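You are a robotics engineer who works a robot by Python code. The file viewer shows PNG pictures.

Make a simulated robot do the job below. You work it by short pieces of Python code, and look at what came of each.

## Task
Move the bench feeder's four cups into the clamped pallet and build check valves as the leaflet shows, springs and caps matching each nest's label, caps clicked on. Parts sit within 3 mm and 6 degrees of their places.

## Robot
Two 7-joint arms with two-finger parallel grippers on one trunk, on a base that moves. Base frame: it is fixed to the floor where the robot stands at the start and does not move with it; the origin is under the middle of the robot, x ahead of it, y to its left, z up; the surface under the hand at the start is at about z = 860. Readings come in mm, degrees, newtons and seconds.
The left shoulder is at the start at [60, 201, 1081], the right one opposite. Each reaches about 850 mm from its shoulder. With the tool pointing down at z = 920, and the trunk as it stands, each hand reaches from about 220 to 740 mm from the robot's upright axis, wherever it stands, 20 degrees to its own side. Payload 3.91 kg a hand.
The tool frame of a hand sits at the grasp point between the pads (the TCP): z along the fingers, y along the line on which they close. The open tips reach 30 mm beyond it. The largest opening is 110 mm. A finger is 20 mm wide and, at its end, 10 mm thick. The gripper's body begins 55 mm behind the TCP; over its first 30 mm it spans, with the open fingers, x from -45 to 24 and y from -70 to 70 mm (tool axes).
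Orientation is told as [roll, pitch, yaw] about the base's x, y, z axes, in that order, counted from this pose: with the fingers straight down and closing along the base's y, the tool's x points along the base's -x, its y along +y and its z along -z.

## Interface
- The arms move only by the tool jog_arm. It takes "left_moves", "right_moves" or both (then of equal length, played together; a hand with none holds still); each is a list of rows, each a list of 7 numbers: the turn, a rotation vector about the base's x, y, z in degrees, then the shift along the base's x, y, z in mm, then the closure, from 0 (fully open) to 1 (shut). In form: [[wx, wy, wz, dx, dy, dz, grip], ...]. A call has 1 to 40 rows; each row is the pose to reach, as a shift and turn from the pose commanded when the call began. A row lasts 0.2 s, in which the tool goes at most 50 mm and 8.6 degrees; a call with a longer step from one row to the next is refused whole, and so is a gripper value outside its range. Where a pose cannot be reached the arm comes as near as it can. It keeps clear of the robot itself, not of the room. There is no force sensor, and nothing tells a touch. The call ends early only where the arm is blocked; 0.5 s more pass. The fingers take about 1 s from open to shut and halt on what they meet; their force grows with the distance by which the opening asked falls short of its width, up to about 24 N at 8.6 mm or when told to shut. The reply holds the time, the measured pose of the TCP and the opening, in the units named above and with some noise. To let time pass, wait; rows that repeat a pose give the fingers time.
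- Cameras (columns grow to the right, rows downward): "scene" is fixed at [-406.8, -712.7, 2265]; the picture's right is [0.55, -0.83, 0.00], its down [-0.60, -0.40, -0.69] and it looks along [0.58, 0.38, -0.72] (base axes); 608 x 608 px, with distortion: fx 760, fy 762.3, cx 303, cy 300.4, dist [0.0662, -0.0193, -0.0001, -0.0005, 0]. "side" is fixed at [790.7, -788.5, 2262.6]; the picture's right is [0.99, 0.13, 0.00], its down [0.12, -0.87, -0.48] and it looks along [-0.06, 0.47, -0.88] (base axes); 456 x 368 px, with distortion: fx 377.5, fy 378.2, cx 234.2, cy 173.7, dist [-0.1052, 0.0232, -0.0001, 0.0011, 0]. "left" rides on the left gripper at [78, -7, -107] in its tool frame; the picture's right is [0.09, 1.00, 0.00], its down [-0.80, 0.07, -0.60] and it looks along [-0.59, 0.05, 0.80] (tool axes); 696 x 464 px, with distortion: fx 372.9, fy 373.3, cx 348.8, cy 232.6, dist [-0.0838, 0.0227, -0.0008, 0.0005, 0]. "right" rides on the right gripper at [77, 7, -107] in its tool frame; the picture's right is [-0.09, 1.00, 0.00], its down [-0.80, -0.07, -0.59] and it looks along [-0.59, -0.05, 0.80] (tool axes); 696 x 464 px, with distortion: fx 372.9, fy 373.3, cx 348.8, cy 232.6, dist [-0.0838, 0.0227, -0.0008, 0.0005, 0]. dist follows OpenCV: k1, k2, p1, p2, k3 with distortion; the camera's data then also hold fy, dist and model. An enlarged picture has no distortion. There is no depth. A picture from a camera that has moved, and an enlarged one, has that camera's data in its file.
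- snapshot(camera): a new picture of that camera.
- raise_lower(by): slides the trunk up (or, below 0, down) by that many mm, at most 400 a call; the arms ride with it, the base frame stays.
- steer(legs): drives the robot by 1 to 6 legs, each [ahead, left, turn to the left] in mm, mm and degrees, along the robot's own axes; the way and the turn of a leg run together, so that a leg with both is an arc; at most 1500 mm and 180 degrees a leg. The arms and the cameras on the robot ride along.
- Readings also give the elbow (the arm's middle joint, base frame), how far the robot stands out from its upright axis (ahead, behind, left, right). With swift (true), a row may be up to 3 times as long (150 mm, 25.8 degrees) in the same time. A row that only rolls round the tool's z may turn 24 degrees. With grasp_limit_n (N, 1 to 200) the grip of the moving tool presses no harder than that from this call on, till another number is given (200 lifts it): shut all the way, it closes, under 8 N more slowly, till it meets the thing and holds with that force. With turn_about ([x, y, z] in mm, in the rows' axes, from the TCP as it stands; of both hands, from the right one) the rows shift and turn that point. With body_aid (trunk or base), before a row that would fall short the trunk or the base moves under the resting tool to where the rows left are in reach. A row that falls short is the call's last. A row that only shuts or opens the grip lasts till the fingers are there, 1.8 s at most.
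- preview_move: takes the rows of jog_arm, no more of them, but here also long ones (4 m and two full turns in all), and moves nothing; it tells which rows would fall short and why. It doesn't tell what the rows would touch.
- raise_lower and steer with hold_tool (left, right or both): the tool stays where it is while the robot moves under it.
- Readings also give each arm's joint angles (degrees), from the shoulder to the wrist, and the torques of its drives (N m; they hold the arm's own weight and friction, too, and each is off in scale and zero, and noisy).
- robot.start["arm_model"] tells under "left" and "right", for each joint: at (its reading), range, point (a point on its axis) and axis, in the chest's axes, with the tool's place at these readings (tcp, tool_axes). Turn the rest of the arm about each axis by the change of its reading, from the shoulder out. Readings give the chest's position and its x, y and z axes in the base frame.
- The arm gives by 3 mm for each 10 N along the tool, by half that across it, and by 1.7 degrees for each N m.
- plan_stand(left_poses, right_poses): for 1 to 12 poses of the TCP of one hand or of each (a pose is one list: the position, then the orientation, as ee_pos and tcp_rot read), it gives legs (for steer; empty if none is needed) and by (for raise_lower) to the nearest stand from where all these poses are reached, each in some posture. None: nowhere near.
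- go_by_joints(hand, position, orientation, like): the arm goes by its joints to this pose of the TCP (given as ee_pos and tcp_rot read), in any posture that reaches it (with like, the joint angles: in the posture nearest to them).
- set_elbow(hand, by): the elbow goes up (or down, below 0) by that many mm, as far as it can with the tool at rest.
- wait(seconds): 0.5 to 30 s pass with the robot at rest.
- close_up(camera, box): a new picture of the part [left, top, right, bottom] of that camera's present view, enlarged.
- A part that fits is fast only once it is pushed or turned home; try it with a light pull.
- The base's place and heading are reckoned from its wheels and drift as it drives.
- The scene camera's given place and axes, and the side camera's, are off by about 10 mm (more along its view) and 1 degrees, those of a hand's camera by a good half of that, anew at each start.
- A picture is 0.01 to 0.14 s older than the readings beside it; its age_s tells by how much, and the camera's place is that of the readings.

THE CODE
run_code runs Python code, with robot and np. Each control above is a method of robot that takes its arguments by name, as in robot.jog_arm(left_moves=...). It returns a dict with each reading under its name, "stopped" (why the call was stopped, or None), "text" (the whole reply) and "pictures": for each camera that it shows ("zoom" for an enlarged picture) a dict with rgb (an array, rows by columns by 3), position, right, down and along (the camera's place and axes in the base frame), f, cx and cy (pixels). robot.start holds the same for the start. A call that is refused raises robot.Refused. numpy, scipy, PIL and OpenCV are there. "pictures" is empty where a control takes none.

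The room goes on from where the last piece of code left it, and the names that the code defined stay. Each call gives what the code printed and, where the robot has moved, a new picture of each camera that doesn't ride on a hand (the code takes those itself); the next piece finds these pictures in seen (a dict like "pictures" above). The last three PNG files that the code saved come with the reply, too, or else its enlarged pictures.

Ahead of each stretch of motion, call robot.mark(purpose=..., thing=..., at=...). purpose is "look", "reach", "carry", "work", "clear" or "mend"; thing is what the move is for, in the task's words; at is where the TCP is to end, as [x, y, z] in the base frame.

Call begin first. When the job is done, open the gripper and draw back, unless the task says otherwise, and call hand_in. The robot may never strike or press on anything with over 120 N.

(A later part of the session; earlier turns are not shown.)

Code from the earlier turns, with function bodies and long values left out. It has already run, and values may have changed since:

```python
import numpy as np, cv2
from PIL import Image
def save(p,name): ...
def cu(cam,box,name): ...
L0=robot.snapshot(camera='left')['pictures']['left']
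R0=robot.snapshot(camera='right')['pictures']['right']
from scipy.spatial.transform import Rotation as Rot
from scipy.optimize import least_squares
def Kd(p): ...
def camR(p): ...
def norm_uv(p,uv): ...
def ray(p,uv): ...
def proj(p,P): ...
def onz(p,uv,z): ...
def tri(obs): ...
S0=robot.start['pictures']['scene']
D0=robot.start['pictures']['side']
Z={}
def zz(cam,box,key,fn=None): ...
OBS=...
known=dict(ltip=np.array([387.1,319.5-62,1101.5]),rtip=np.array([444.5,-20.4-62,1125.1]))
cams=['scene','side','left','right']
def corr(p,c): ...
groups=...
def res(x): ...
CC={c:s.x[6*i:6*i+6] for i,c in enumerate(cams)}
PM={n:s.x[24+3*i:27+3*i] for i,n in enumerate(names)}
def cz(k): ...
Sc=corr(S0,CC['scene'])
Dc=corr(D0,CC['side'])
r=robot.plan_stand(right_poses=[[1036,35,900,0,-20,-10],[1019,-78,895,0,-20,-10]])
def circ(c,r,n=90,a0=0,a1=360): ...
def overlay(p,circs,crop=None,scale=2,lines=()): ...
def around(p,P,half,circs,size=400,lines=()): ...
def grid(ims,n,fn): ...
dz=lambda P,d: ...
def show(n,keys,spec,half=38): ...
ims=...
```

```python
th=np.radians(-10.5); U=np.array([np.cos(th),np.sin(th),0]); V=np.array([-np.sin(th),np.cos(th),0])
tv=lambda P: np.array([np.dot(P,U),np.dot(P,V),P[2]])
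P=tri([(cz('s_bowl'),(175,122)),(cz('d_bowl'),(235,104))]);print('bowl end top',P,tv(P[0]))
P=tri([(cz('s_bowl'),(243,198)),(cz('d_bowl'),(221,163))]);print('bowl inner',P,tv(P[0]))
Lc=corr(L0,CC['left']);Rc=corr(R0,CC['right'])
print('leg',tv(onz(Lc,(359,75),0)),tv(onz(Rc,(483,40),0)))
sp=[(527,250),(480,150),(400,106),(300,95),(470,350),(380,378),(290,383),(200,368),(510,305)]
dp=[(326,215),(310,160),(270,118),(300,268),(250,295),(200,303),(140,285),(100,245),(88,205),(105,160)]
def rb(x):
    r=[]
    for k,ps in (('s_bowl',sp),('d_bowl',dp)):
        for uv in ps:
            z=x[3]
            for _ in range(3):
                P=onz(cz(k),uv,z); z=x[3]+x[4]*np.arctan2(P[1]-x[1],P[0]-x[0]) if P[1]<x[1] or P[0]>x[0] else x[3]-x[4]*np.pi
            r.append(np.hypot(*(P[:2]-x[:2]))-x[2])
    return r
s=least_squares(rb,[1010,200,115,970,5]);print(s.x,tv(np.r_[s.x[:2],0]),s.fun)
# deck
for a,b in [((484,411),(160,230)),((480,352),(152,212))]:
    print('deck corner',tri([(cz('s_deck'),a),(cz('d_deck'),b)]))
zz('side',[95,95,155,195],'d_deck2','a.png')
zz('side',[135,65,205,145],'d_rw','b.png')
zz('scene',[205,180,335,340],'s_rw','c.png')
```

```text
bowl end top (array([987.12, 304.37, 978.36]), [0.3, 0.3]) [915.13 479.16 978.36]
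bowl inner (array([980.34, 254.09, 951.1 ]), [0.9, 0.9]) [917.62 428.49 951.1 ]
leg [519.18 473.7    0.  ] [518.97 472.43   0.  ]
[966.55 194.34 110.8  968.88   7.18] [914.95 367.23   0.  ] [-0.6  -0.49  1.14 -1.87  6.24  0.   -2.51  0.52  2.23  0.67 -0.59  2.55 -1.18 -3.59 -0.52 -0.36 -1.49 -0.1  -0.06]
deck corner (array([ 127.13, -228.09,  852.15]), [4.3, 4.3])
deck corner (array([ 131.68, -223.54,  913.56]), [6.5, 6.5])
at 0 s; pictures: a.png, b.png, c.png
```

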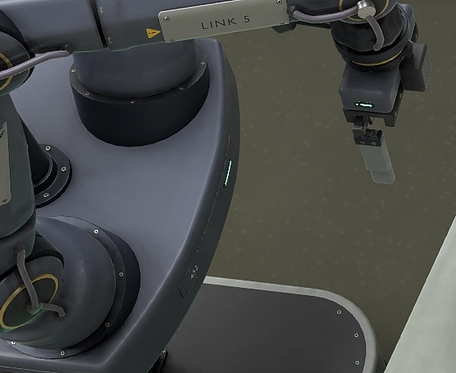

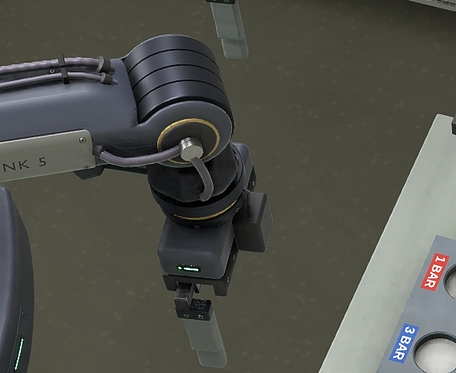

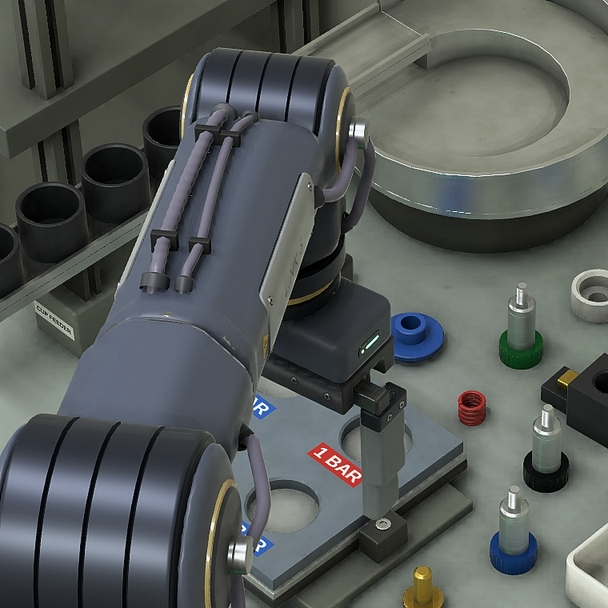

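```python
for k,uv in (('d_deck2',(228,173)),('d_deck2',(239,160))):
    o,r=ray(cz(k),uv); print('apex',o+r*(0-o[1])/r[1])
for uv in [(212,32),(228,62),(238,100),(240,140),(237,190),(225,235),(205,285),(185,325),(160,362)]:
    print(uv,onz(cz('d_deck2'),uv,850),onz(cz('d_deck2'),uv,900))
AM=robot.start['arm_model']
R00=np.diag([-1.,1,-1])
def rpy2R(r): return Rot.from_euler('xyz',r,degrees=True).as_matrix()@R00
def R2rpy(R): return Rot.from_matrix(R@R00.T).as_euler('xyz',degrees=True)
def fk(h,q,full=False):
    m=AM[h];R=np.eye(3);t=np.zeros(3);ps=[];ax=[]
    for i in range(7):
        a=np.array(m['axis'][i]);a=a/np.linalg.norm(a);p=np.array(m['point'][i])
        ps.append(R@p+t);ax.append(R@a)
        Ri=Rot.from_rotvec(a*np.radians(q[i]-m['at'][i])).as_matrix()
        t=t+R@(p-Ri@p);R=R@Ri
    P=R@np.array(m['tcp'])+t;Rt=R@np.array(m['tool_axes']).T
    return (P,Rt,np.array(ps),np.array(ax)) if full else (P,Rt)
def ik(h,P,R,q0):
    rg=np.array(AM[h]['range'])
    def f(q):
        p,r=fk(h,q); return np.r_[p-P,300*Rot.from_matrix(r@R.T).as_rotvec(),0.01*(q-q0)]
    s=least_squares(f,np.clip(q0,rg[:,0]+1,rg[:,1]-1),bounds=(rg[:,0],rg[:,1]));return s.x,np.linalg.norm(s.fun[:6])
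def toolR(yaw,lean=0): return rpy2R([0,-lean,yaw])
print(toolR(0,15)[:,2])
def stand(phi,vL,gap=22):
    # phi: heading relative to the bench's normal
    out=np.array([[130,228],[160,150],[185,70],[190,0]])
    c,s_=np.cos(np.radians(phi)),np.sin(np.radians(phi))
    ext=max(x*c-y*s_ for x,y in out)
    u0=450-gap-ext; v0=vL-(60*s_+201*c)
    return u0*U+v0*V,phi-10.5
def rel(st,P,R):
    Rz=Rot.from_euler('z',st[1],degrees=True).as_matrix()
    return Rz.T@(np.array(P)-st[0]),Rz.T@R
def test(st,items):
    for h,n,z,yaw,lean in items:
        P,R=rel(st,np.r_[PM[n][:2],z],toolR(yaw,lean))
        q,e=ik(h,P-[2.3,1.2,1080],R,np.array(AM[h]['at']))
        print(h,n,P,'err %.1f'%e,np.round(q))
for phi in (-20,-28):
  st=stand(phi,190);print(st,tv(st[0]))
  test(st,[('left','seat4',900,-18,12),('left','popD',912,-10,12),('left','bluesprB',897,-10,12),('left','nestNR',955,-10,12),('left','nestNR',955,-10,0),('left','nestNR',1010,-10,0),('left','nestNL',955,-10,12),('left','cup1',995,-10,0),('right','nestFR',960,20,0),('right','nestNL',960,20,0),('right','popB',912,-30,0)])
```

```text
apex [224.97   0.   972.61]
apex [ 245.41    0.   1002.45]
(212, 32) [ 91.5  285.39 850.  ] [116.17 247.48 900.  ]
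(228, 62) [125.38 240.52 850.  ] [148.85 204.19 900.  ]
(238, 100) [154.17 183.65 850.  ] [176.62 149.33 900.  ]
(240, 140) [172.97 124.37 850.  ] [194.76  92.13 900.  ]
(237, 190) [188.96  52.13 850.  ] [210.18  22.44 900.  ]
(225, 235) [191.76 -11.85 850.  ] [212.89 -39.29 900.  ]
(205, 285) [187.01 -81.3  850.  ] [ 208.31 -106.29  900.  ]
(185, 325) [ 178.77 -135.52  850.  ] [ 200.35 -158.6   900.  ]
(160, 362) [ 164.03 -185.17  850.  ] [ 186.13 -206.49  900.  ]
[ 0.26  0.   -0.97]
(array([226.5 , -19.97,   0.  ]), -30.5) [226.35  21.64   0.  ]
left seat4 [712.97 351.89 900.  ] err 0.0 [ 11.  69.  -2.  31. -19.  65.   5.]
left popD [669.47 458.33 912.  ] err 0.0 [ 20.  62.  -3.  36. -17.  63.   3.]
left bluesprB [685.23 408.54 897.  ] err 0.0 [ 15.  64.  -4.  38. -18.  61.   8.]
left nestNR [248.63 286.51 955.  ] err 0.0 [ 12.  -8.  -3. 148. -45.  29.  42.]
left nestNR [248.63 286.51 955.  ] err 0.0 [  8.  -2.  -7. 141. -31.  40.  29.]
left nestNR [ 248.63  286.51 1010.  ] err 0.0 [  7. -11.  -3. 136. -25.  55.  25.]
left nestNL [219.19 369.53 955.  ] err 0.0 [ 20. -12. -22. 143. -32.  27.   2.]
left cup1 [135.99 509.5  995.  ] err 0.0 [ 27.  -7. -42. 117. -15.  50. -42.]
right nestFR [328.21 315.51 960.  ] err 0.0 [-68.  76. -14.  51.   5.  72.  10.]
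right nestNL [219.19 369.53 960.  ] err 0.0 [-79.  80. -13.  46.   8.  74.  21.]
right popB [ 332.84 -174.91  912.  ] err 0.0 [-39.  30. -37. 130.  -6.  28.  10.]
(array([210.14,   2.44,   0.  ]), -38.5) [206.18  40.7    0.  ]
left seat4 [683.81 440.33 900.  ] err 0.0 [ 18.  66.  -3.  32. -18.  64.   5.]
left popD [625.92 539.69 912.  ] err 0.0 [ 27.  59.  -4.  37. -15.  62.   2.]
left bluesprB [648.45 492.57 897.  ] err 0.0 [ 23.  61.  -5.  39. -16.  60.   8.]
left nestNR [233.09 310.97 955.  ] err 0.0 [ 17. -11.  -5. 149. -45.  29.  41.]
left nestNR [233.09 310.97 955.  ] err 0.0 [ 13.  -5. -10. 141. -31.  40.  29.]
left nestNR [ 233.09  310.97 1010.  ] err 0.0 [ 12. -14.  -6. 136. -25.  55.  26.]
left nestNL [192.38 389.09 955.  ] err 0.0 [ 24. -15. -26. 143. -32.  27.   2.]
left cup1 [ 90.51 516.12 995.  ] err 0.0 [ 25. -10. -52. 118. -16.  50. -41.]
right nestFR [307.86 350.77 960.  ] err 0.0 [-70.  82. -14.  40.   6.  77.   5.]
right nestNL [192.38 389.09 960.  ] err 0.0 [-81.  83. -12.  40.   8.  77.  16.]
right popB [ 380.69 -134.24  912.  ] err 0.0 [-38.  36. -31. 119.  -4.  33.   7.]
at 0 s; pictures: none, as the robot has not moved
```

```python
for uv in [(0,28),(150,39),(300,53),(500,75),(690,99)]: print(tv(onz(Rc,uv,860)))
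for uv in [(60,101),(250,150),(415,191)]: print(tv(onz(Lc,uv,860)))
rs=[robot.snapshot(camera='left') for _ in range(8)]
print(np.array([r['left_ee_pos']+r['left_tcp_rot'] if isinstance(r['left_ee_pos'],list) else np.r_[r['left_ee_pos'],r['left_tcp_rot']] for r in rs]))
print(np.array([r['pictures']['left']['position'] for r in rs]))
st=(216*U+8*V,-30.5);print(st)
def prev(h,P,R,r0=None):
    r0=r0 or rs[-1]
    w=Rot.from_matrix(R@rpy2R(r0[h+'_tcp_rot']).T).as_rotvec(degrees=True)
    return robot.preview_move(**{h+'_moves':[list(w)+list(np.array(P)-r0[h+'_ee_pos'])+[0.5]]})['text']
for h,n,z,yaw,lean in [('left','seat4',900,-18,15),('left','seat4',900,-18,10),('left','popD',912,-10,15),('left','popD',990,-10,15),('left','nestNR',955,-10,15),('left','nestNR',955,-60,15),('left','nestNR',955,-10,0),('left','nestNL',955,-10,15),('left','cup1',995,-10,0)]:
    P,R=rel(st,np.r_[PM[n][:2],z],toolR(yaw,lean)); print(n,z,yaw,lean,prev(h,P,R))
```

```text
[ 441.94 -300.08  860.  ]
[ 442.27 -146.98  860.  ]
[444.19   3.08 860.  ]
[444.   208.82 860.  ]
[441.65 429.56 860.  ]
[433.59  99.98 860.  ]
[437.46 305.88 860.  ]
[437.15 501.06 860.  ]
Traceback (most recent call last):
  File "code15", line 5, in <module>
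    print(np.array([r['left_ee_pos']+r['left_tcp_rot'] if isinstance(r['left_ee_pos'],list) else np.r_[r['left_ee_pos'],r['left_tcp_rot']] for r in rs]))
                                                                     ~^^^^^^^^^^^^^^^
KeyError: 'left_ee_pos'
at 0 s; pictures: none, as the robot has not moved
```

```python
print(rs[0].keys(),rs[0]['text'])
print(np.array([np.r_[r['pictures']['left']['position'],r['pictures']['left']['along']*1000] for r in rs]))
st=(208*U+8*V,-30.5);print(st)
def prev(h,P,R,r0=None):
    r0=r0 or robot.start
    w=Rot.from_matrix(R@rpy2R(r0[h+'_tcp_rot']).T).as_rotvec(degrees=True)
    return robot.preview_move(**{h+'_moves':[[float(v) for v in list(w)+list(np.array(P)-r0[h+'_ee_pos'])+[0.5]]]})['text']
for h,n,z,yaw,lean in [('left','seat4',900,-18,18),('left','seat4',900,-18,15),('left','seat4',900,-18,10),('left','popD',912,-10,15),('left','popD',990,-10,15),('left','nestNR',955,-10,15),('left','nestNR',955,-60,15),('left','nestNR',955,-10,0),('left','nestNL',955,-10,15),('left','cup1',995,-10,0)]:
    P,R=rel(st,np.r_[PM[n][:2],z],toolR(yaw,lean)); print(n,z,yaw,lean,prev(h,P,R))
```

```text
dict_keys(['stopped', 'text', 'taken', 'pictures']) taken
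[[ 309.3  313.4 1238.2  591.5   50.9 -804.7]
 [ 309.3  313.4 1238.2  591.5   50.9 -804.7]
 [ 309.3  313.4 1238.2  591.5   50.9 -804.7]
 [ 309.3  313.4 1238.2  591.5   50.9 -804.7]
 [ 309.3  313.4 1238.2  591.5   50.9 -804.7]
 [ 309.3  313.4 1238.2  591.5   50.9 -804.7]
 [ 309.3  313.4 1238.2  591.5   50.9 -804.7]
 [ 309.3  313.4 1238.2  591.5   50.9 -804.7]]
(array([205.97, -30.04,   0.  ]), -30.5)
seat4 900 -18 18 every row is in reach
seat4 900 -18 15 every row is in reach
seat4 900 -18 10 every row is in reach
popD 912 -10 15 every row is in reach
popD 990 -10 15 every row is in reach
nestNR 955 -10 15 every row is in reach
nestNR 955 -60 15 every row is in reach
nestNR 955 -10 0 every row is in reach
nestNL 955 -10 15 every row is in reach
cup1 995 -10 0 every row is in reach
at 0 s; pictures: scene, side
```

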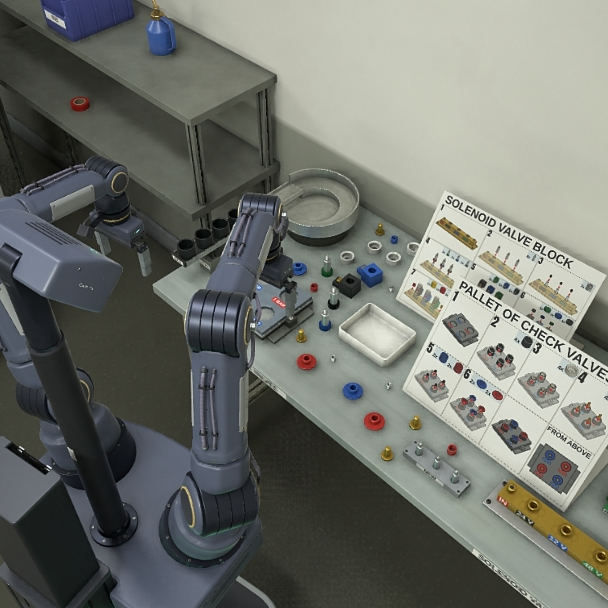

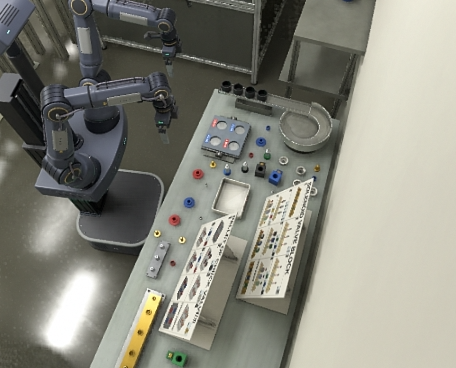

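```python
robot.mark(purpose='reach',thing='cups on the bench feeder',at=[702,48,1131])
last=robot.steer(legs=[[208,28.8,-30.4]])
print(last['text'])
L1=robot.snapshot(camera='left')['pictures']['left']; save(L1,'b.png')
R1=robot.snapshot(camera='right')['pictures']['right']; save(R1,'c.png')
```

```text
clock: 6.2
left_ee_pos: [686.1, 80.6, 1132.9]
left_tcp_rot: [-0.1, 0.2, -27.8]
left_opening: 110.1
left_joint angles: [2.0, 3.2, -2.1, 97.1, -20.2, 78.9, -0.3]
left_joint torques: [-2.84, -6.34, 1.43, -7.17, -0.08, -0.04, -0.01]
left_elbow: [411.6, 221.8, 1397.3]
right_ee_pos: [578.6, -245.2, 1155.9]
right_tcp_rot: [-0.1, 0.0, -27.8]
right_opening: 110.1
right_joint angles: [-56.5, 33.5, -34.7, 77.3, 0.2, 83.0, 25.0]
right_joint torques: [-3.2, -13.93, -0.49, -7.55, 0.11, -0.02, 0.01]
right_elbow: [267.6, -230.1, 1400.0]
trunk travel left (down, up): [-525.0, 65.0]
robot x, y, heading: [193.0, -22.7, -28.0]
stands out: [495.0, 287.0, 390.0, 297.0]
chest position: [195.2, -21.3, 1080.9]
chest axes: [[0.8843, -0.467, -0.0015], [0.467, 0.8843, -0.0008], [0.0017, 0.0, 1.0]]
stopped in leg 1: the robot was blocked (the scanner: something stands in the base's way); the commanded pose is now the measured one
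at 6 s; pictures: scene, side, b.png, c.png
```

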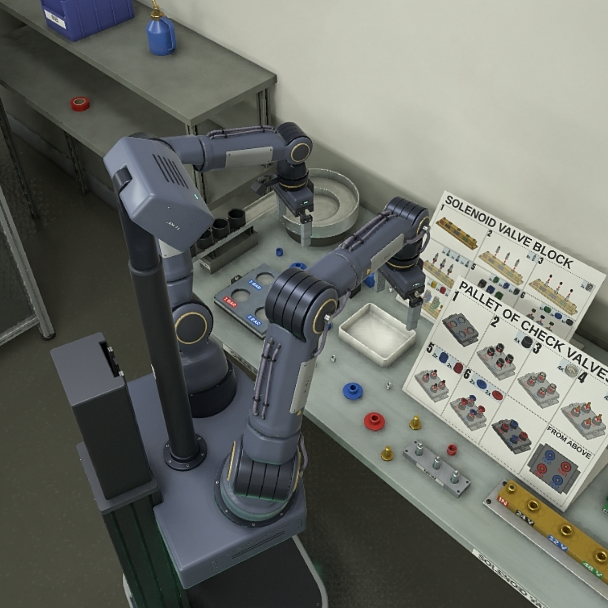

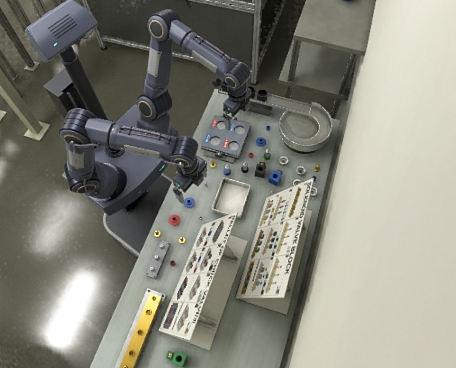

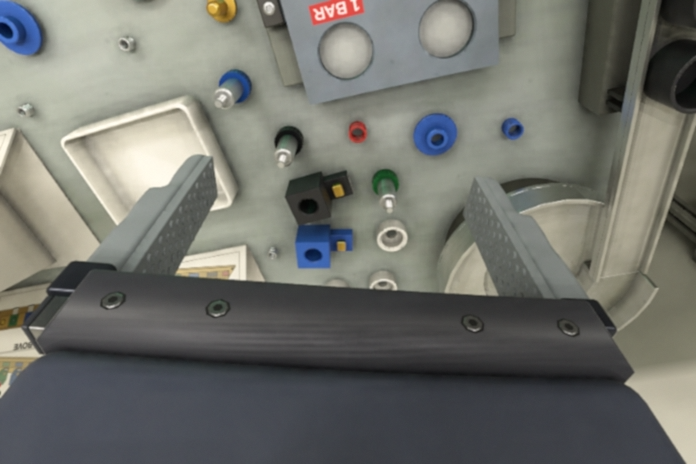

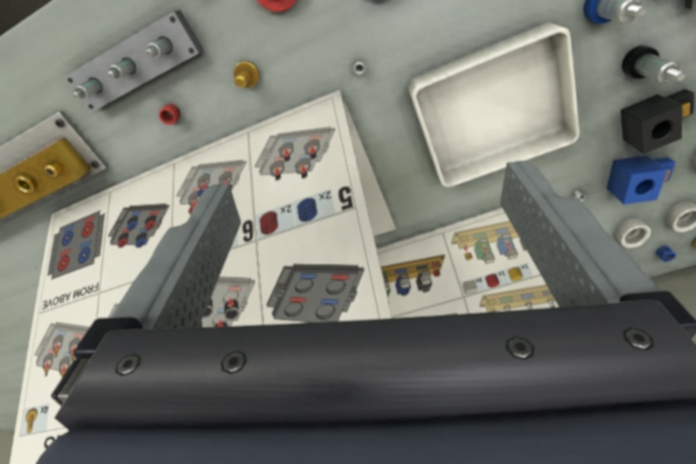

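```python
def prev(h,P,R,r0=None):
    r0=r0 or last
    w=Rot.from_matrix(R@rpy2R(r0[h+'_tcp_rot']).T).as_rotvec(degrees=True)
    return robot.preview_move(**{h+'_moves':[[float(v) for v in list(w)+list(np.array(P)-r0[h+'_ee_pos'])+[0.5]]]})['text']
for h,n,z,yaw,lean in [('left','seat4',900,-18,22),('left','seat4',900,-18,18),('left','seat4',900,-18,15),('left','seat4',960,-18,20),('left','seat3',900,-18,0),('left','seat3',900,-18,5),('left','seat2',900,-10,0),('left','seat2',900,-10,5),('left','popD',912,-10,15),('left','popD',990,-10,20),('left','nestNR',955,-10,20),('left','nestNL',955,-10,20),('right','nestFR',950,20,0),('right','nestNL',950,20,0)]:
    print(n,z,yaw,lean,prev(h,np.r_[PM[n][:2],z],toolR(yaw,lean)))
zz('left',[190,0,400,140],'l1_a','a.png')
zz('left',[330,0,540,160],'l1_b','b.png')
zz('left',[250,150,460,300],'l1_c','c.png')
```

```text
seat4 900 -18 22 every row is in reach
seat4 900 -18 18 every row is in reach
seat4 900 -18 15 left hand would fall short: row 1 (row 1: joint 4 at its end (1 is at the shoulder); short by 4.0 mm and 0.0 degrees; no clear posture reaches the last pose from here; it does with the base 100.0 mm ahead and 0.0 to the left; it does with the tool turned by [-5.0, -14.0, 0.0] degrees about the base axes; with body_aid the robot looks for a place from which the rows are in reach)
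seat4 960 -18 20 every row is in reach
seat3 900 -18 0 every row is in reach
seat3 900 -18 5 every row is in reach
seat2 900 -10 0 every row is in reach
seat2 900 -10 5 every row is in reach
popD 912 -10 15 every row is in reach
popD 990 -10 20 every row is in reach
nestNR 955 -10 20 every row is in reach
nestNL 955 -10 20 every row is in reach
nestFR 950 20 0 right hand would fall short: row 1 (row 1: the arm would meet the other arm; short by 130.0 mm and 16.0 degrees; no clear posture reaches the last pose from here; it does with the base 100.0 mm ahead and 0.0 to the left; it does with the tool turned by [-6.0, -14.0, 0.0] degrees about the base axes; with body_aid the robot looks for a place from which the rows are in reach)
nestNL 950 20 0 every row is in reach
at 6 s; pictures: scene, side, a.png, b.png, c.png
```

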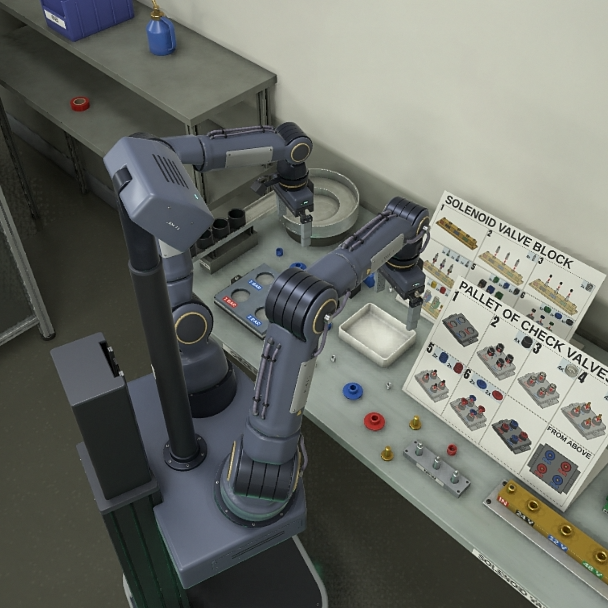

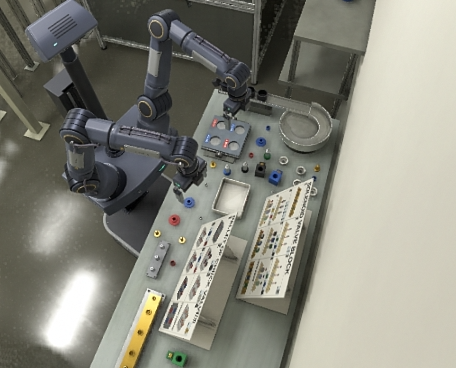

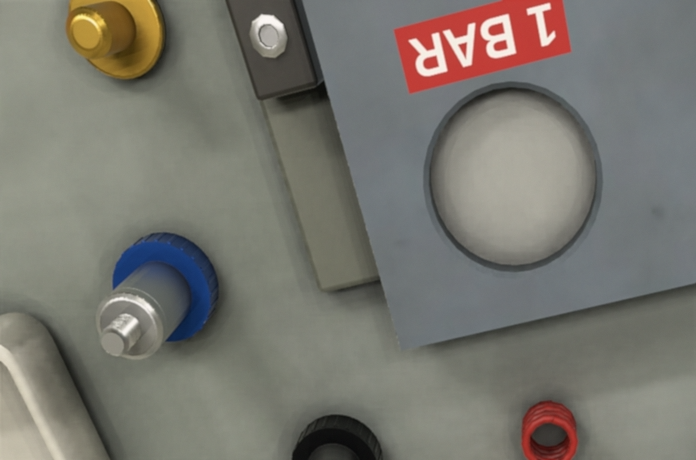

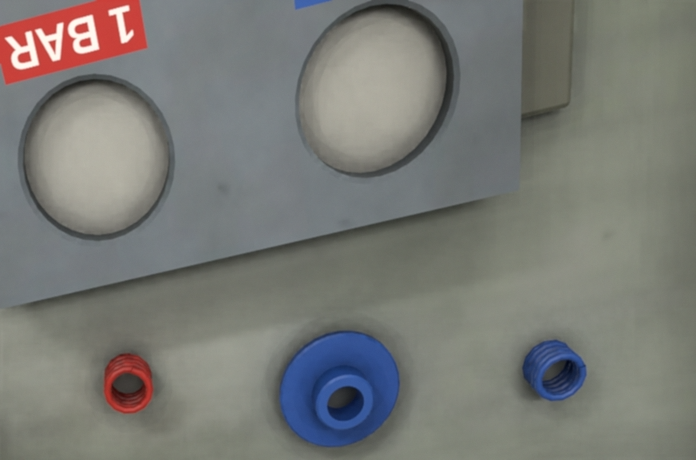

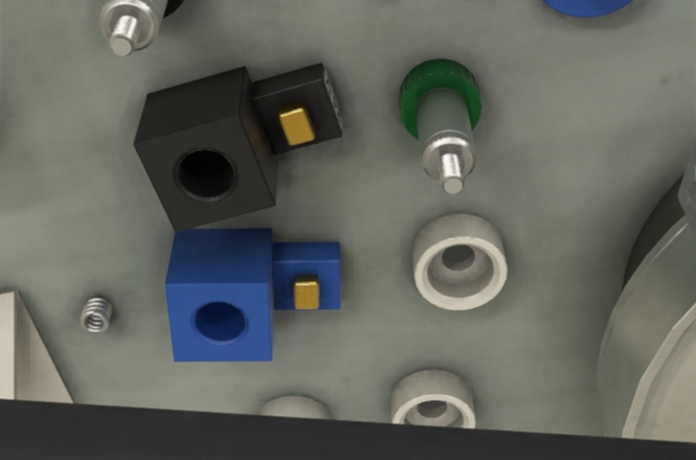

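```python
zz('left',[130,145,270,285],'l1_f1','a.png')
zz('left',[440,165,580,305],'l1_f2','b.png')
def toolpose(r,h): return np.array(r[h+'_ee_pos'],float),rpy2R(r[h+'_tcp_rot'])
Pt,Rt=toolpose(last,'left')
print('cam in tool',Rt.T@(L1['position']-Pt),Rt.T@camR(L1))
Pt0,Rt0=toolpose(robot.start,'left')
print('cam in tool',Rt0.T@(L0['position']-Pt0),Rt0.T@camR(L0))
ims=[]
for k,sg in (('l1_f1',-1),('l1_f2',1)):
    Ls=[np.array([[10,sg*55,-10],[10,sg*55,30],[-10,sg*55,30],[-10,sg*55,-10]]),np.array([[10,sg*55,30],[10,sg*65,30],[10,sg*65,10]])]
    ims.append(overlay(cz(k),[],scale=1,lines=[Pt+l@Rt.T for l in Ls]))
grid(ims,2,'c.png')
```

```text
cam in tool [  79.26   -7.07 -105.81] [[ 0.09 -0.8  -0.59]
 [ 1.    0.07  0.05]
 [ 0.   -0.6   0.8 ]]
cam in tool [  77.81   -5.96 -106.7 ] [[ 0.09 -0.8  -0.59]
 [ 1.    0.07  0.05]
 [ 0.   -0.59  0.8 ]]
at 6 s; pictures: a.png, b.png, c.png
```

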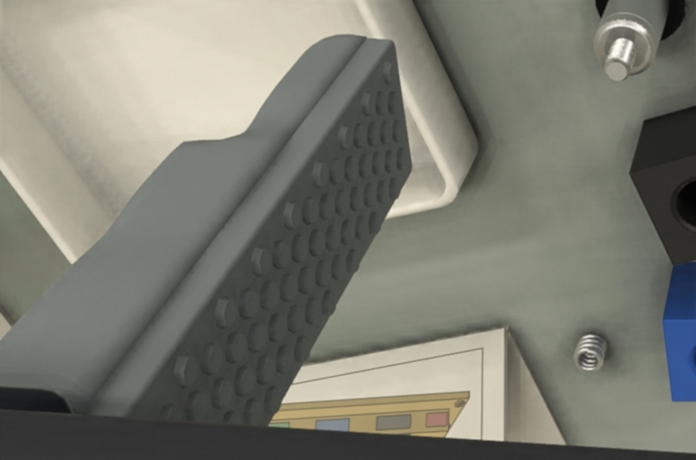

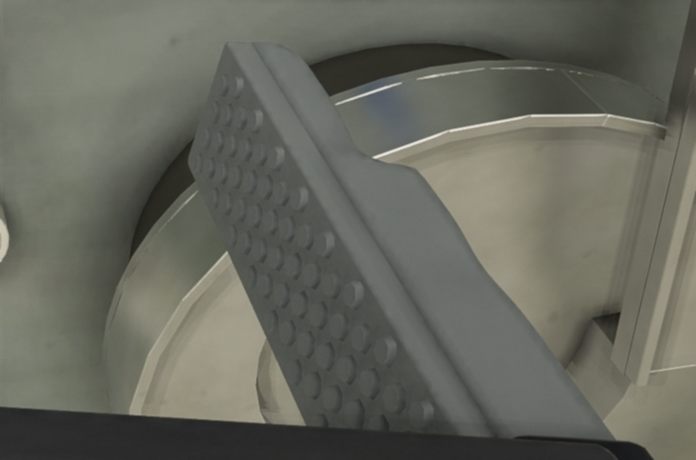

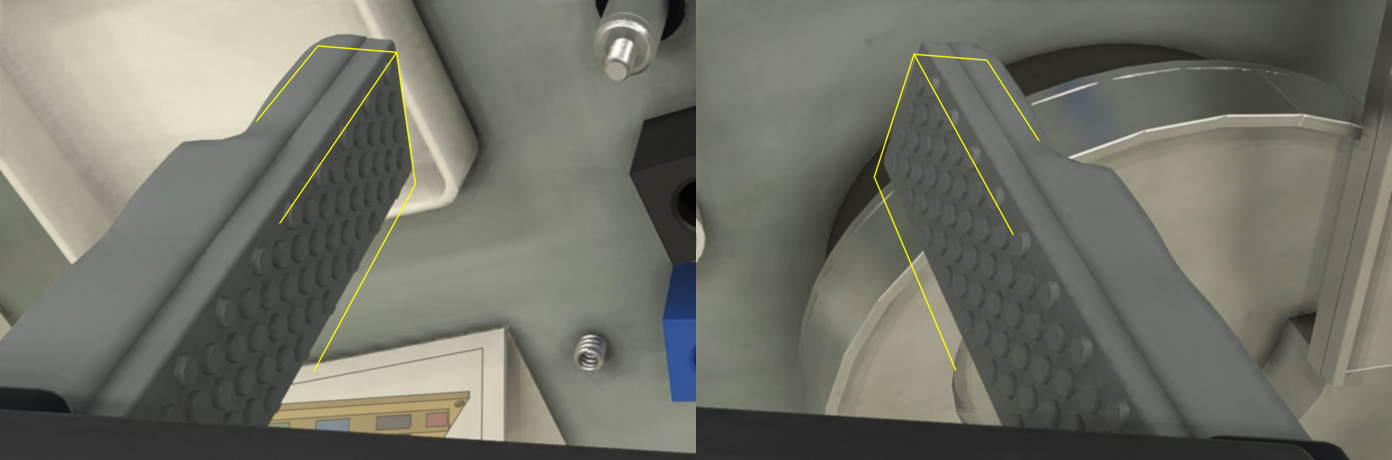

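```python
for i in range(3):
    r=robot.wait(seconds=0.5)
    p=robot.snapshot(camera='left')['pictures']['left']
    print(r['clock'],r['left_ee_pos'],r['left_tcp_rot'],p['position'],np.array(p['along'])*1000,np.array(p['right'])*1000,r['robot x, y, heading'])
last=r
print(L1['position'],L1['along']*1000,Z['l1_a']['position'])
```

```text
6.7 [686.1, 80.6, 1132.9] [-0.1, 0.2, -27.8] [ 613.1  111.3 1239. ] [ 545.3 -231.5 -805.6] [387.7 921.8  -2.5] [193.0, -22.7, -28.0]
7.2 [686.1, 80.6, 1132.9] [-0.1, 0.2, -27.8] [ 613.1  111.2 1239. ] [ 545.3 -231.5 -805.6] [387.7 921.8  -2.5] [193.0, -22.7, -28.0]
7.7 [686.1, 80.6, 1132.9] [-0.1, 0.2, -27.8] [ 613.1  111.2 1239. ] [ 545.3 -231.5 -805.6] [387.7 921.8  -2.5] [193.0, -22.7, -28.0]
[ 613.1  111.3 1239. ] [ 545.3 -231.5 -805.7] [ 613.1  111.3 1239. ]
at 8 s; pictures: scene, side
```

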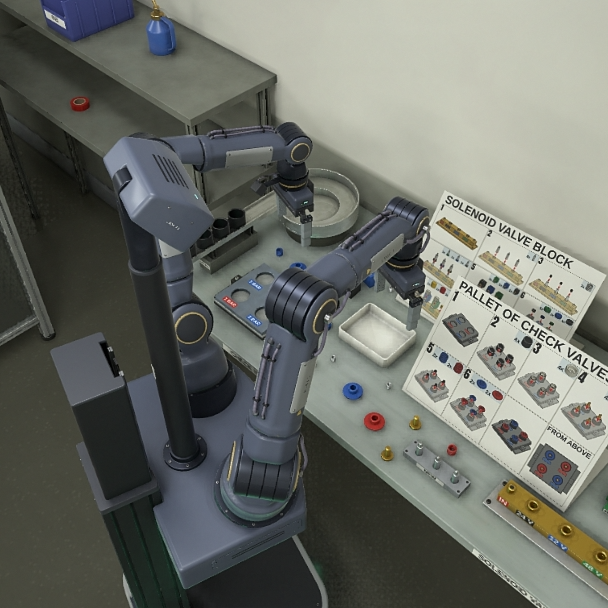

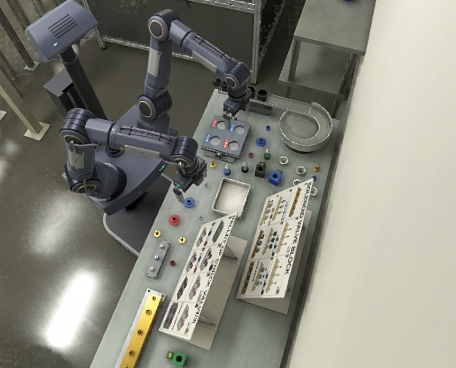

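```python
zz('right',[140,170,280,310],'r1_f1','a.png')
zz('right',[470,150,610,290],'r1_f2','b.png')
grid([zz('right',[60,0,390,140],'r1_a')['rgb'],zz('right',[560,0,696,280],'r1_b')['rgb']],2,'c.png')
```

```text
at 8 s; pictures: a.png, b.png, c.png
```

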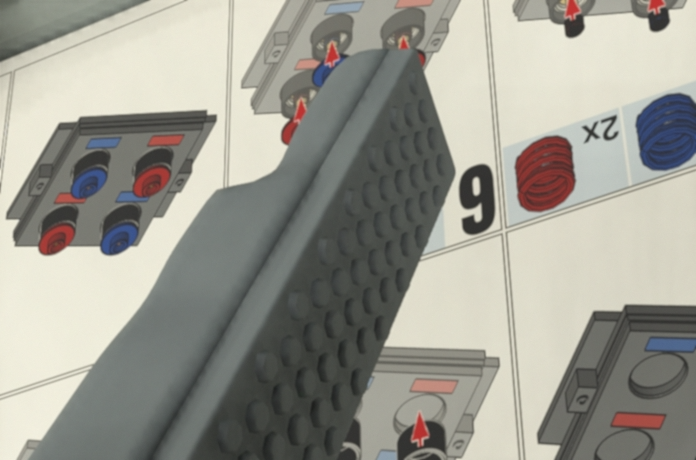

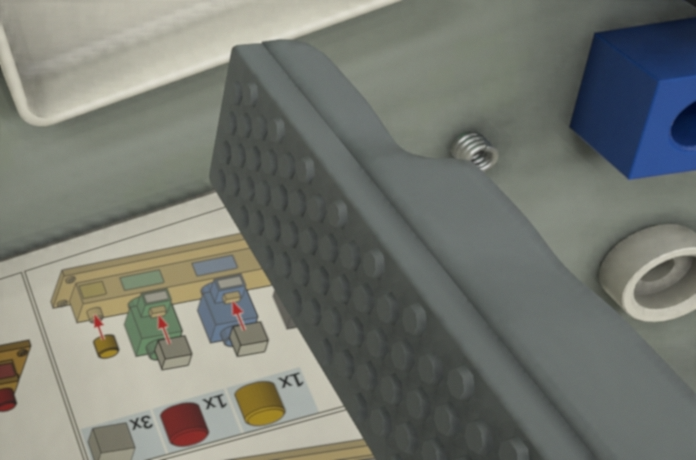

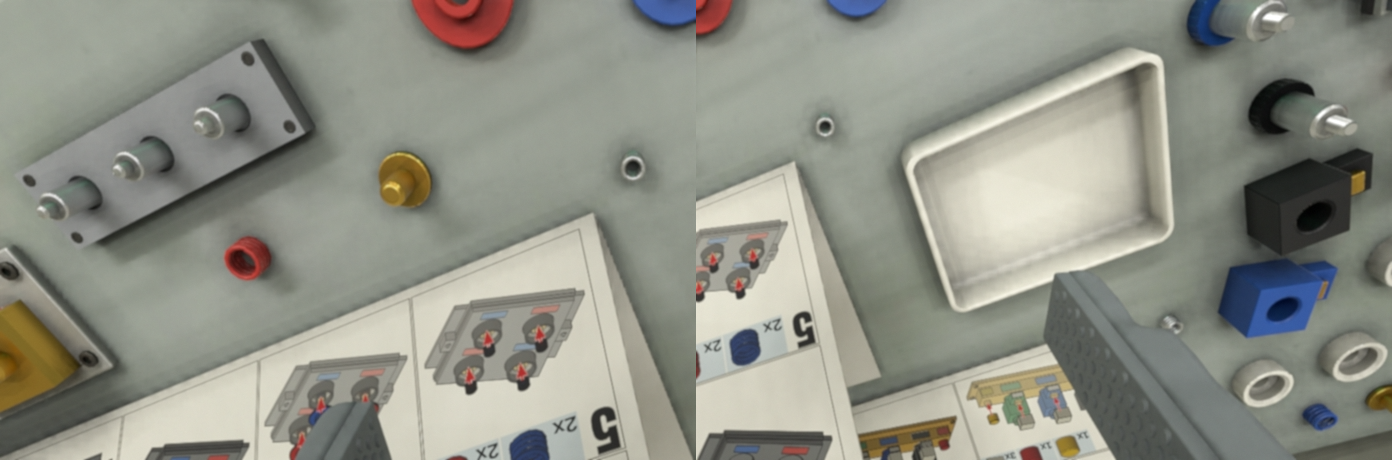

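```python
OBS.update({
'l1_a':dict(popA=(86,32),clampR=(268,36),nestFR=(514,177),bpin=(113,342),palFR=(403,348),redsprA=(549,438)),
'l1_b':dict(nestFR=(96,157),nestFL=(378,89),redsprA=(128,391),bluecapB=(346,403),bluesprA=(560,376)),
'l1_c':dict(kpin=(121,46),gpin=(452,186),seat1=(461,272),kcoil=(205,175),bcoil=(220,321),seat2=(433,424)),
'r1_a':dict(popC=(393,192),redsprB=(245,261)),
'r1_b':dict(bpin=(590,24),kpin=(654,129),kcoil=(621,216),bcoil=(589,309),seat3=(572,388),seat2=(662,360),bluesprB=(628,420))})
OLD={'r_mid','r_pal','l_pal','r_right'}
# nominal camera mounts in the tool frame
def mount(h):
    r={'left':[0.09,1,0],'right':[-0.09,1,0]}
    Rs=[];ts=[]
    for rd,p in ((robot.start,{'left':L0,'right':R0}[h]),(last,{'left':L1,'right':R1}[h])):
        Pt,Rt=toolpose(rd,h);Rs.append(Rt.T@camR(p));ts.append(Rt.T@(p['position']-Pt))
    return Rot.from_matrix(Rs).mean().as_matrix(),np.array(ts)
MT={}
for h in('left','right'):
    Rm,ts=mount(h);print(h,ts,Rm*1000); MT[h]=(Rm,np.array({'left':[78.,-7,-107],'right':[77.,7,-107]}[h]))
def camtool(p,h=None):
    h=h or p['cam']; Rt=camR(p)@MT[h][0].T; return np.array(p['position'])-Rt@MT[h][1],Rt
FING={'l1_f1':(-1,(395,41),(411,170)),'l1_f2':(1,(225,43),(188,163)),'r1_f1':(-1,(417,51),(455,173)),'r1_f2':(1,(232,46),(209,181))}
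def shiftpic(p,d):
    q=dict(p);Rz=Rot.from_euler('z',d[2],degrees=True).as_matrix()
    q['position']=Rz@(np.array(p['position'])-[200,0,0])+[200+d[0],d[1],0]
    q['right'],q['down'],q['along']=(Rz@camR(p)).T;return q
names=sorted({n for o in OBS.values() for n in o if 'tip' not in n})
def res(x):
    C={c:x[6*i:6*i+6] for i,c in enumerate(cams)};d=x[24:27];fw=x[27:30]
    P={n:x[30+3*i:33+3*i] for i,n in enumerate(names)}
    r=[]
    for k,o in OBS.items():
        q=corr(Z[k],C[Z[k]['cam']])
        if k in OLD or Z[k]['cam'] in('scene','side'): q=shiftpic(q,d)
        for n,uv in o.items():
            if 'tip' in n: r+=list((proj(corr(Z[k],C[Z[k]['cam']]),known[n])[0]-uv)/7)
            else: r+=list((proj(q,P[n])[0]-uv)/1.5)
    for k,(sg,a,b) in FING.items():
        Pt,Rt=camtool(Z[k]);q=corr(Z[k],C[Z[k]['cam']])
        r+=list(((proj(q,Pt+np.array([[fw[0],sg*fw[1],fw[2]],[-fw[0],sg*fw[1],fw[2]]])@Rt.T)-[a,b])/1.5).ravel())
    for c in cams:
        s=1 if c in('scene','side') else .6
        r+=list(C[c]/(s*np.array([.7,.7,.7,8,8,12])))
    r+=list(d/[5,5,1])+list((fw-[10,55.2,30])/[.5,.4,.4])
    for g in groups:
        zm=np.mean([P[n][2] for n in g]); r+=[(P[n][2]-zm)/(.3 if 'cup' not in g[0] else 2) for n in g]
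    return np.array(r)
x0=np.r_[np.concatenate([CC[c] for c in cams]),0,0,0,10,55,30,np.concatenate([PM[n] for n in names])]
s=least_squares(res,x0,loss='soft_l1')
CC={c:s.x[6*i:6*i+6] for i,c in enumerate(cams)};DR=s.x[24:27]
PM={n:s.x[30+3*i:33+3*i] for i,n in enumerate(names)}
print(s.cost,np.abs(s.fun).max(),DR,s.x[27:30]);print(CC)
for n in names: print(n,PM[n])
```

```text
left [[  77.81   -5.96 -106.7 ]
 [  79.26   -7.07 -105.81]] [[  86.45 -801.03 -592.35]
 [ 996.26   70.24   50.41]
 [   1.23 -594.49  804.1 ]]
right [[  78.66    8.49 -107.88]
 [  77.93    6.32 -107.01]] [[ -89.07 -801.7  -591.06]
 [ 996.03  -72.08  -52.32]
 [  -0.65 -593.37  804.93]]
32.707920289878295 2.2352252584391485 [ 2.71 -1.84  0.42] [ 9.57 55.21 29.97]
{'scene': array([ 0.14, -0.93, -0.25, -7.98, -2.4 , 22.74]), 'side': array([-0.03, -0.29,  0.18,  2.46, -3.38,  0.89]), 'left': array([ 0.13, -0.3 , -0.04,  3.54,  1.83, -3.79]), 'right': array([-0.72, -0.49, -0.17, -6.26, -5.27,  3.99])}
bcoil [859.08 -38.36 898.77]
bluecapA [ 525.65 -191.07  882.41]
bluecapB [782.49 139.09 882.46]
bluesprA [805.57 215.97 877.42]
bluesprB [1021.16  -12.22  877.42]
bpin [657.87 -28.2  924.82]
clampL [647.15 235.37 892.34]
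clampR [611.88  40.71 892.21]
cup1 [599.56 349.37 983.65]
cup2 [654.37 338.9  983.74]
cup3 [708.21 328.24 984.74]
cup4 [763.25 318.71 984.03]
gpin [817.33  70.88 924.94]
kcoil [795.08 -12.8  899.44]
kpin [730.02  -6.19 924.92]
nestFL [683.14 172.74 895.84]
nestFR [667.31  86.85 895.83]
nestNL [601.29 187.79 895.87]
nestNR [584.94 101.14 895.81]
palFR [697.36  38.15 895.87]
palNR [531.7   67.23 895.87]
popA [592.79  -2.59 891.58]
popB [ 427.4  -337.68  891.57]
popC [ 529.07 -349.17  891.54]
popD [1032.7    38.72  891.55]
redcapA [535.88 -57.04 882.42]
redcapB [ 482.89 -273.52  882.45]
redsprA [747.76  65.1  877.49]
redsprB [ 513.4  -443.54  877.45]
seat1 [887.32  54.21 879.95]
seat2 [962.49  14.94 879.96]
seat3 [953.35 -48.86 879.96]
seat4 [1017.29  -74.4   879.91]
at 8 s; pictures: none, as the robot has not moved
```

```python
# pose vector: x,y,z,yaw,lean,opening
CMD={};CMDR={}
for h,p in (('left',L1),('right',R1)):
    Pt,Rt=toolpose(last,h);Pc,Rc_=camtool(p,h)
    CMD[h]=np.r_[(Pt+Pc)/2,-27.8,0,110.];CMDR[h]=Rot.from_matrix([Rt,Rc_]).mean().as_matrix()
def mkpath(start,wps,acc=16.):
    # wps: (pose6, speed mm/row on the way to it, blend radius at it)
    pts=[np.array(start,float)]+[np.array(w[0],float) for w in wps]
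    def ln(a,b): return max(np.linalg.norm(a[:3]-b[:3]),np.hypot(*(a[3:5]-b[3:5]))*5.8,abs(a[5]-b[5])*1.5,1e-6)
    L=[ln(pts[i],pts[i+1]) for i in range(len(wps))]
    D=[pts[0]];Vv=[wps[0][1]];cur=pts[0]
    for i,w in enumerate(wps):
        b=0 if i==len(wps)-1 else min(w[2],L[i]*(.5 if i else .9),L[i+1]*(.5 if i+2<len(wps) else .9))
        a=pts[i+1]+(pts[i]-pts[i+1])*b/L[i]
        n=int(ln(cur,a)*2)+1
        for t in np.linspace(0,1,n+1)[1:]: D.append(cur+(a-cur)*t);Vv.append(w[1])
        cur=a
        if b>0:
            c=pts[i+1]+(pts[i+2]-pts[i+1])*b/L[i+1]
            for t in np.linspace(0,1,int(4*b)+2)[1:]:
                D.append((1-t)**2*a+2*t*(1-t)*pts[i+1]+t*t*c);Vv.append(w[1]+(wps[i+1][1]-w[1])*t)
            cur=c
    D=np.array(D);v=np.array(Vv,float);ds=np.array([ln(D[i],D[i+1]) for i in range(len(D)-1)])
    v[0]=v[-1]=0
    for i in range(len(ds)): v[i+1]=min(v[i+1],np.sqrt(v[i]**2+2*acc*ds[i]))
    for i in range(len(ds)-1,-1,-1): v[i]=min(v[i],np.sqrt(v[i+1]**2+2*acc*.7*ds[i]))
    T=np.r_[0,np.cumsum(2*ds/np.maximum(v[1:]+v[:-1],.5))]
    n=max(1,int(np.ceil(T[-1])));ts=np.linspace(0,T[-1],n+1)[1:]
    return np.array([np.interp(ts,T,D[:,j]) for j in range(6)]).T
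def torows(h,ps):
    return [[float(v) for v in np.r_[Rot.from_matrix(toolR(p[3],p[4])@CMDR[h].T).as_rotvec(degrees=True),p[:3]-CMD[h][:3],np.clip(1-p[5]/110,0,1)]] for p in ps]
LOG=[]
def play(paths,quiet=False,**kw):
    global last
    n=max(len(p) for p in paths.values())
    paths={h:np.vstack([p]+[p[-1:]]*(n-len(p))) for h,p in paths.items()}
    last=robot.jog_arm(**{h+'_moves':torows(h,p) for h,p in paths.items()},**kw)
    for h,p in paths.items():
        CMD[h]=p[-1].copy();CMDR[h]=toolR(p[-1][3],p[-1][4])
        e=np.array(last[h+'_ee_pos'])-CMD[h][:3];er=Rot.from_matrix(rpy2R(last[h+'_tcp_rot'])@CMDR[h].T).as_rotvec(degrees=True)
        LOG.append((h,CMD[h].copy(),e,er,last[h+'_joint angles'],last[h+'_joint torques']))
        if not quiet: print(h,n,'rows t',last['clock'],'cmd',CMD[h],'err',e,er,'open',last[h+'_opening'],'q',np.round(last[h+'_joint angles']),'chest z',last['chest position'][2])
    if last['stopped']: print('STOPPED',last['stopped'],last['text']); raise RuntimeError('stopped')
    return last
def go(h,wps,**kw): return play({h:mkpath(CMD[h],wps)},**kw)
def pv(h,wps): 
    p=mkpath(CMD[h],wps); return len(p),robot.preview_move(**{h+'_moves':torows(h,p)})['text']
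def mark(purpose,thing,at): robot.mark(purpose=purpose,thing=thing,at=[float(v) for v in at[:3]])
c=PM['cup1'];tgt=np.r_[c[:2],c[2]+30+30,-11,0,72]
w=[(np.r_[c[:2],1100,-11,0,72],42,60),(tgt,30,0)]
print(pv('left',w))
mark('reach','first cup on the feeder',tgt)
go('left',w)
L2=robot.snapshot(camera='left')['pictures']['left']; save(L2,'a.png');print(camtool(L2,'left')[0]-CMD['left'][:3])
```

```text
(11, 'every row is in reach')
left 11 rows t 11.5 cmd [ 599.56  349.37 1043.65  -11.      0.     72.  ] err [-2.56  0.63  0.15] [-0.2   0.04  0.1 ] open 72.4 q [ 22.  -8. -36. 109. -17.  61. -35.] chest z 1080.9
[-0.41 -0.07 -0.54]
at 12 s; pictures: scene, side, a.png
```

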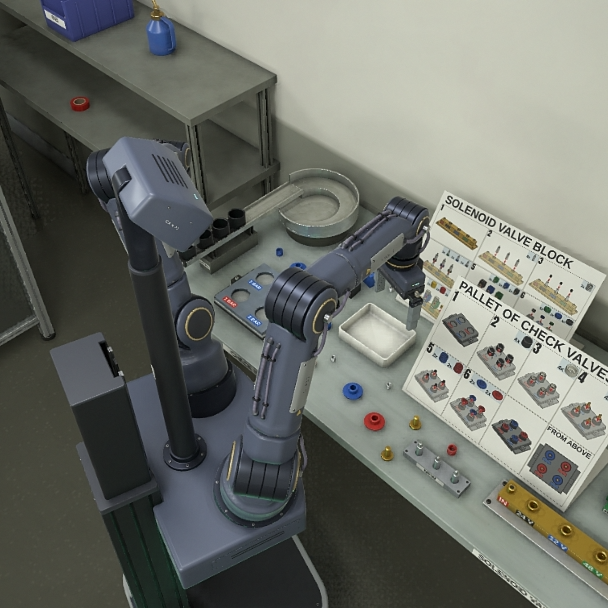

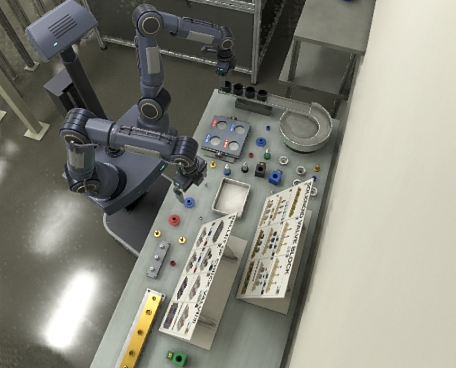

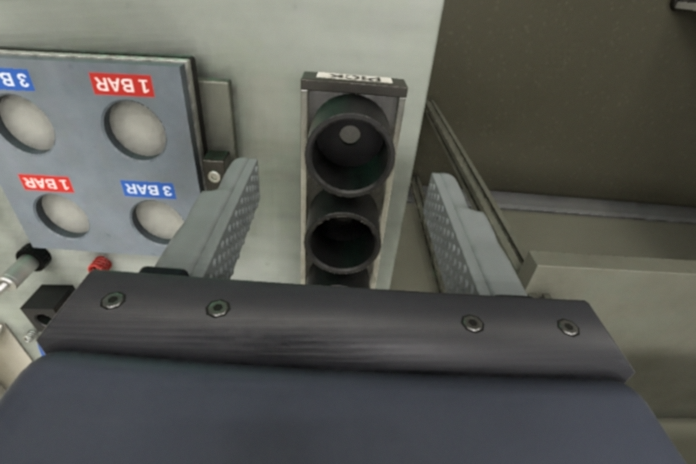

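```python
def live(cam): 
    p=robot.snapshot(camera=cam)['pictures'][cam];p['cam']=cam;return p
def cpic(p):
    q=corr(p,CC[p['cam']])
    return shiftpic(q,DR) if p['cam'] in('scene','side') else q
def cz(k): return shiftpic(corr(Z[k],CC[Z[k]['cam']]),DR) if (k in OLD or Z[k]['cam'] in('scene','side')) else corr(Z[k],CC[Z[k]['cam']])
def zat(p,P,half,key,fn=None):
    q=cpic(p);uv=proj(q,P)[0];d=(np.array(P)-q['position'])@camR(q)[:,2];H,W=p['rgb'].shape[:2]
    hh=min(max(half*q['f']/d,H/12),H/2);hw=hh*W/H
    u=np.clip(uv[0],hw,W-hw);v=np.clip(uv[1],hh,H-hh)
    zz(p['cam'],[int(round(t)) for t in(u-hw,v-hh,u+hw,v+hh)],key,fn);return cz(key)
def enh(im,g=0.55):
    return (255*(im/255.)**g).astype(np.uint8)
L2['cam']='left'
zat(L2,PM['cup1'],42,'l2_cup1');zat(L2,PM['cup2'],42,'l2_cup2')
zz('left',[0,60,260,260],'l2_pal','b.png')
grid([enh(Z['l2_cup1']['rgb']),enh(overlay(cz('l2_cup1'),[(PM['cup1'],23),(PM['cup1'],19),(dz(PM['cup1'],-31),5.5)],scale=1))],2,'a.png')
```

```text
at 12 s; pictures: b.png, a.png
```

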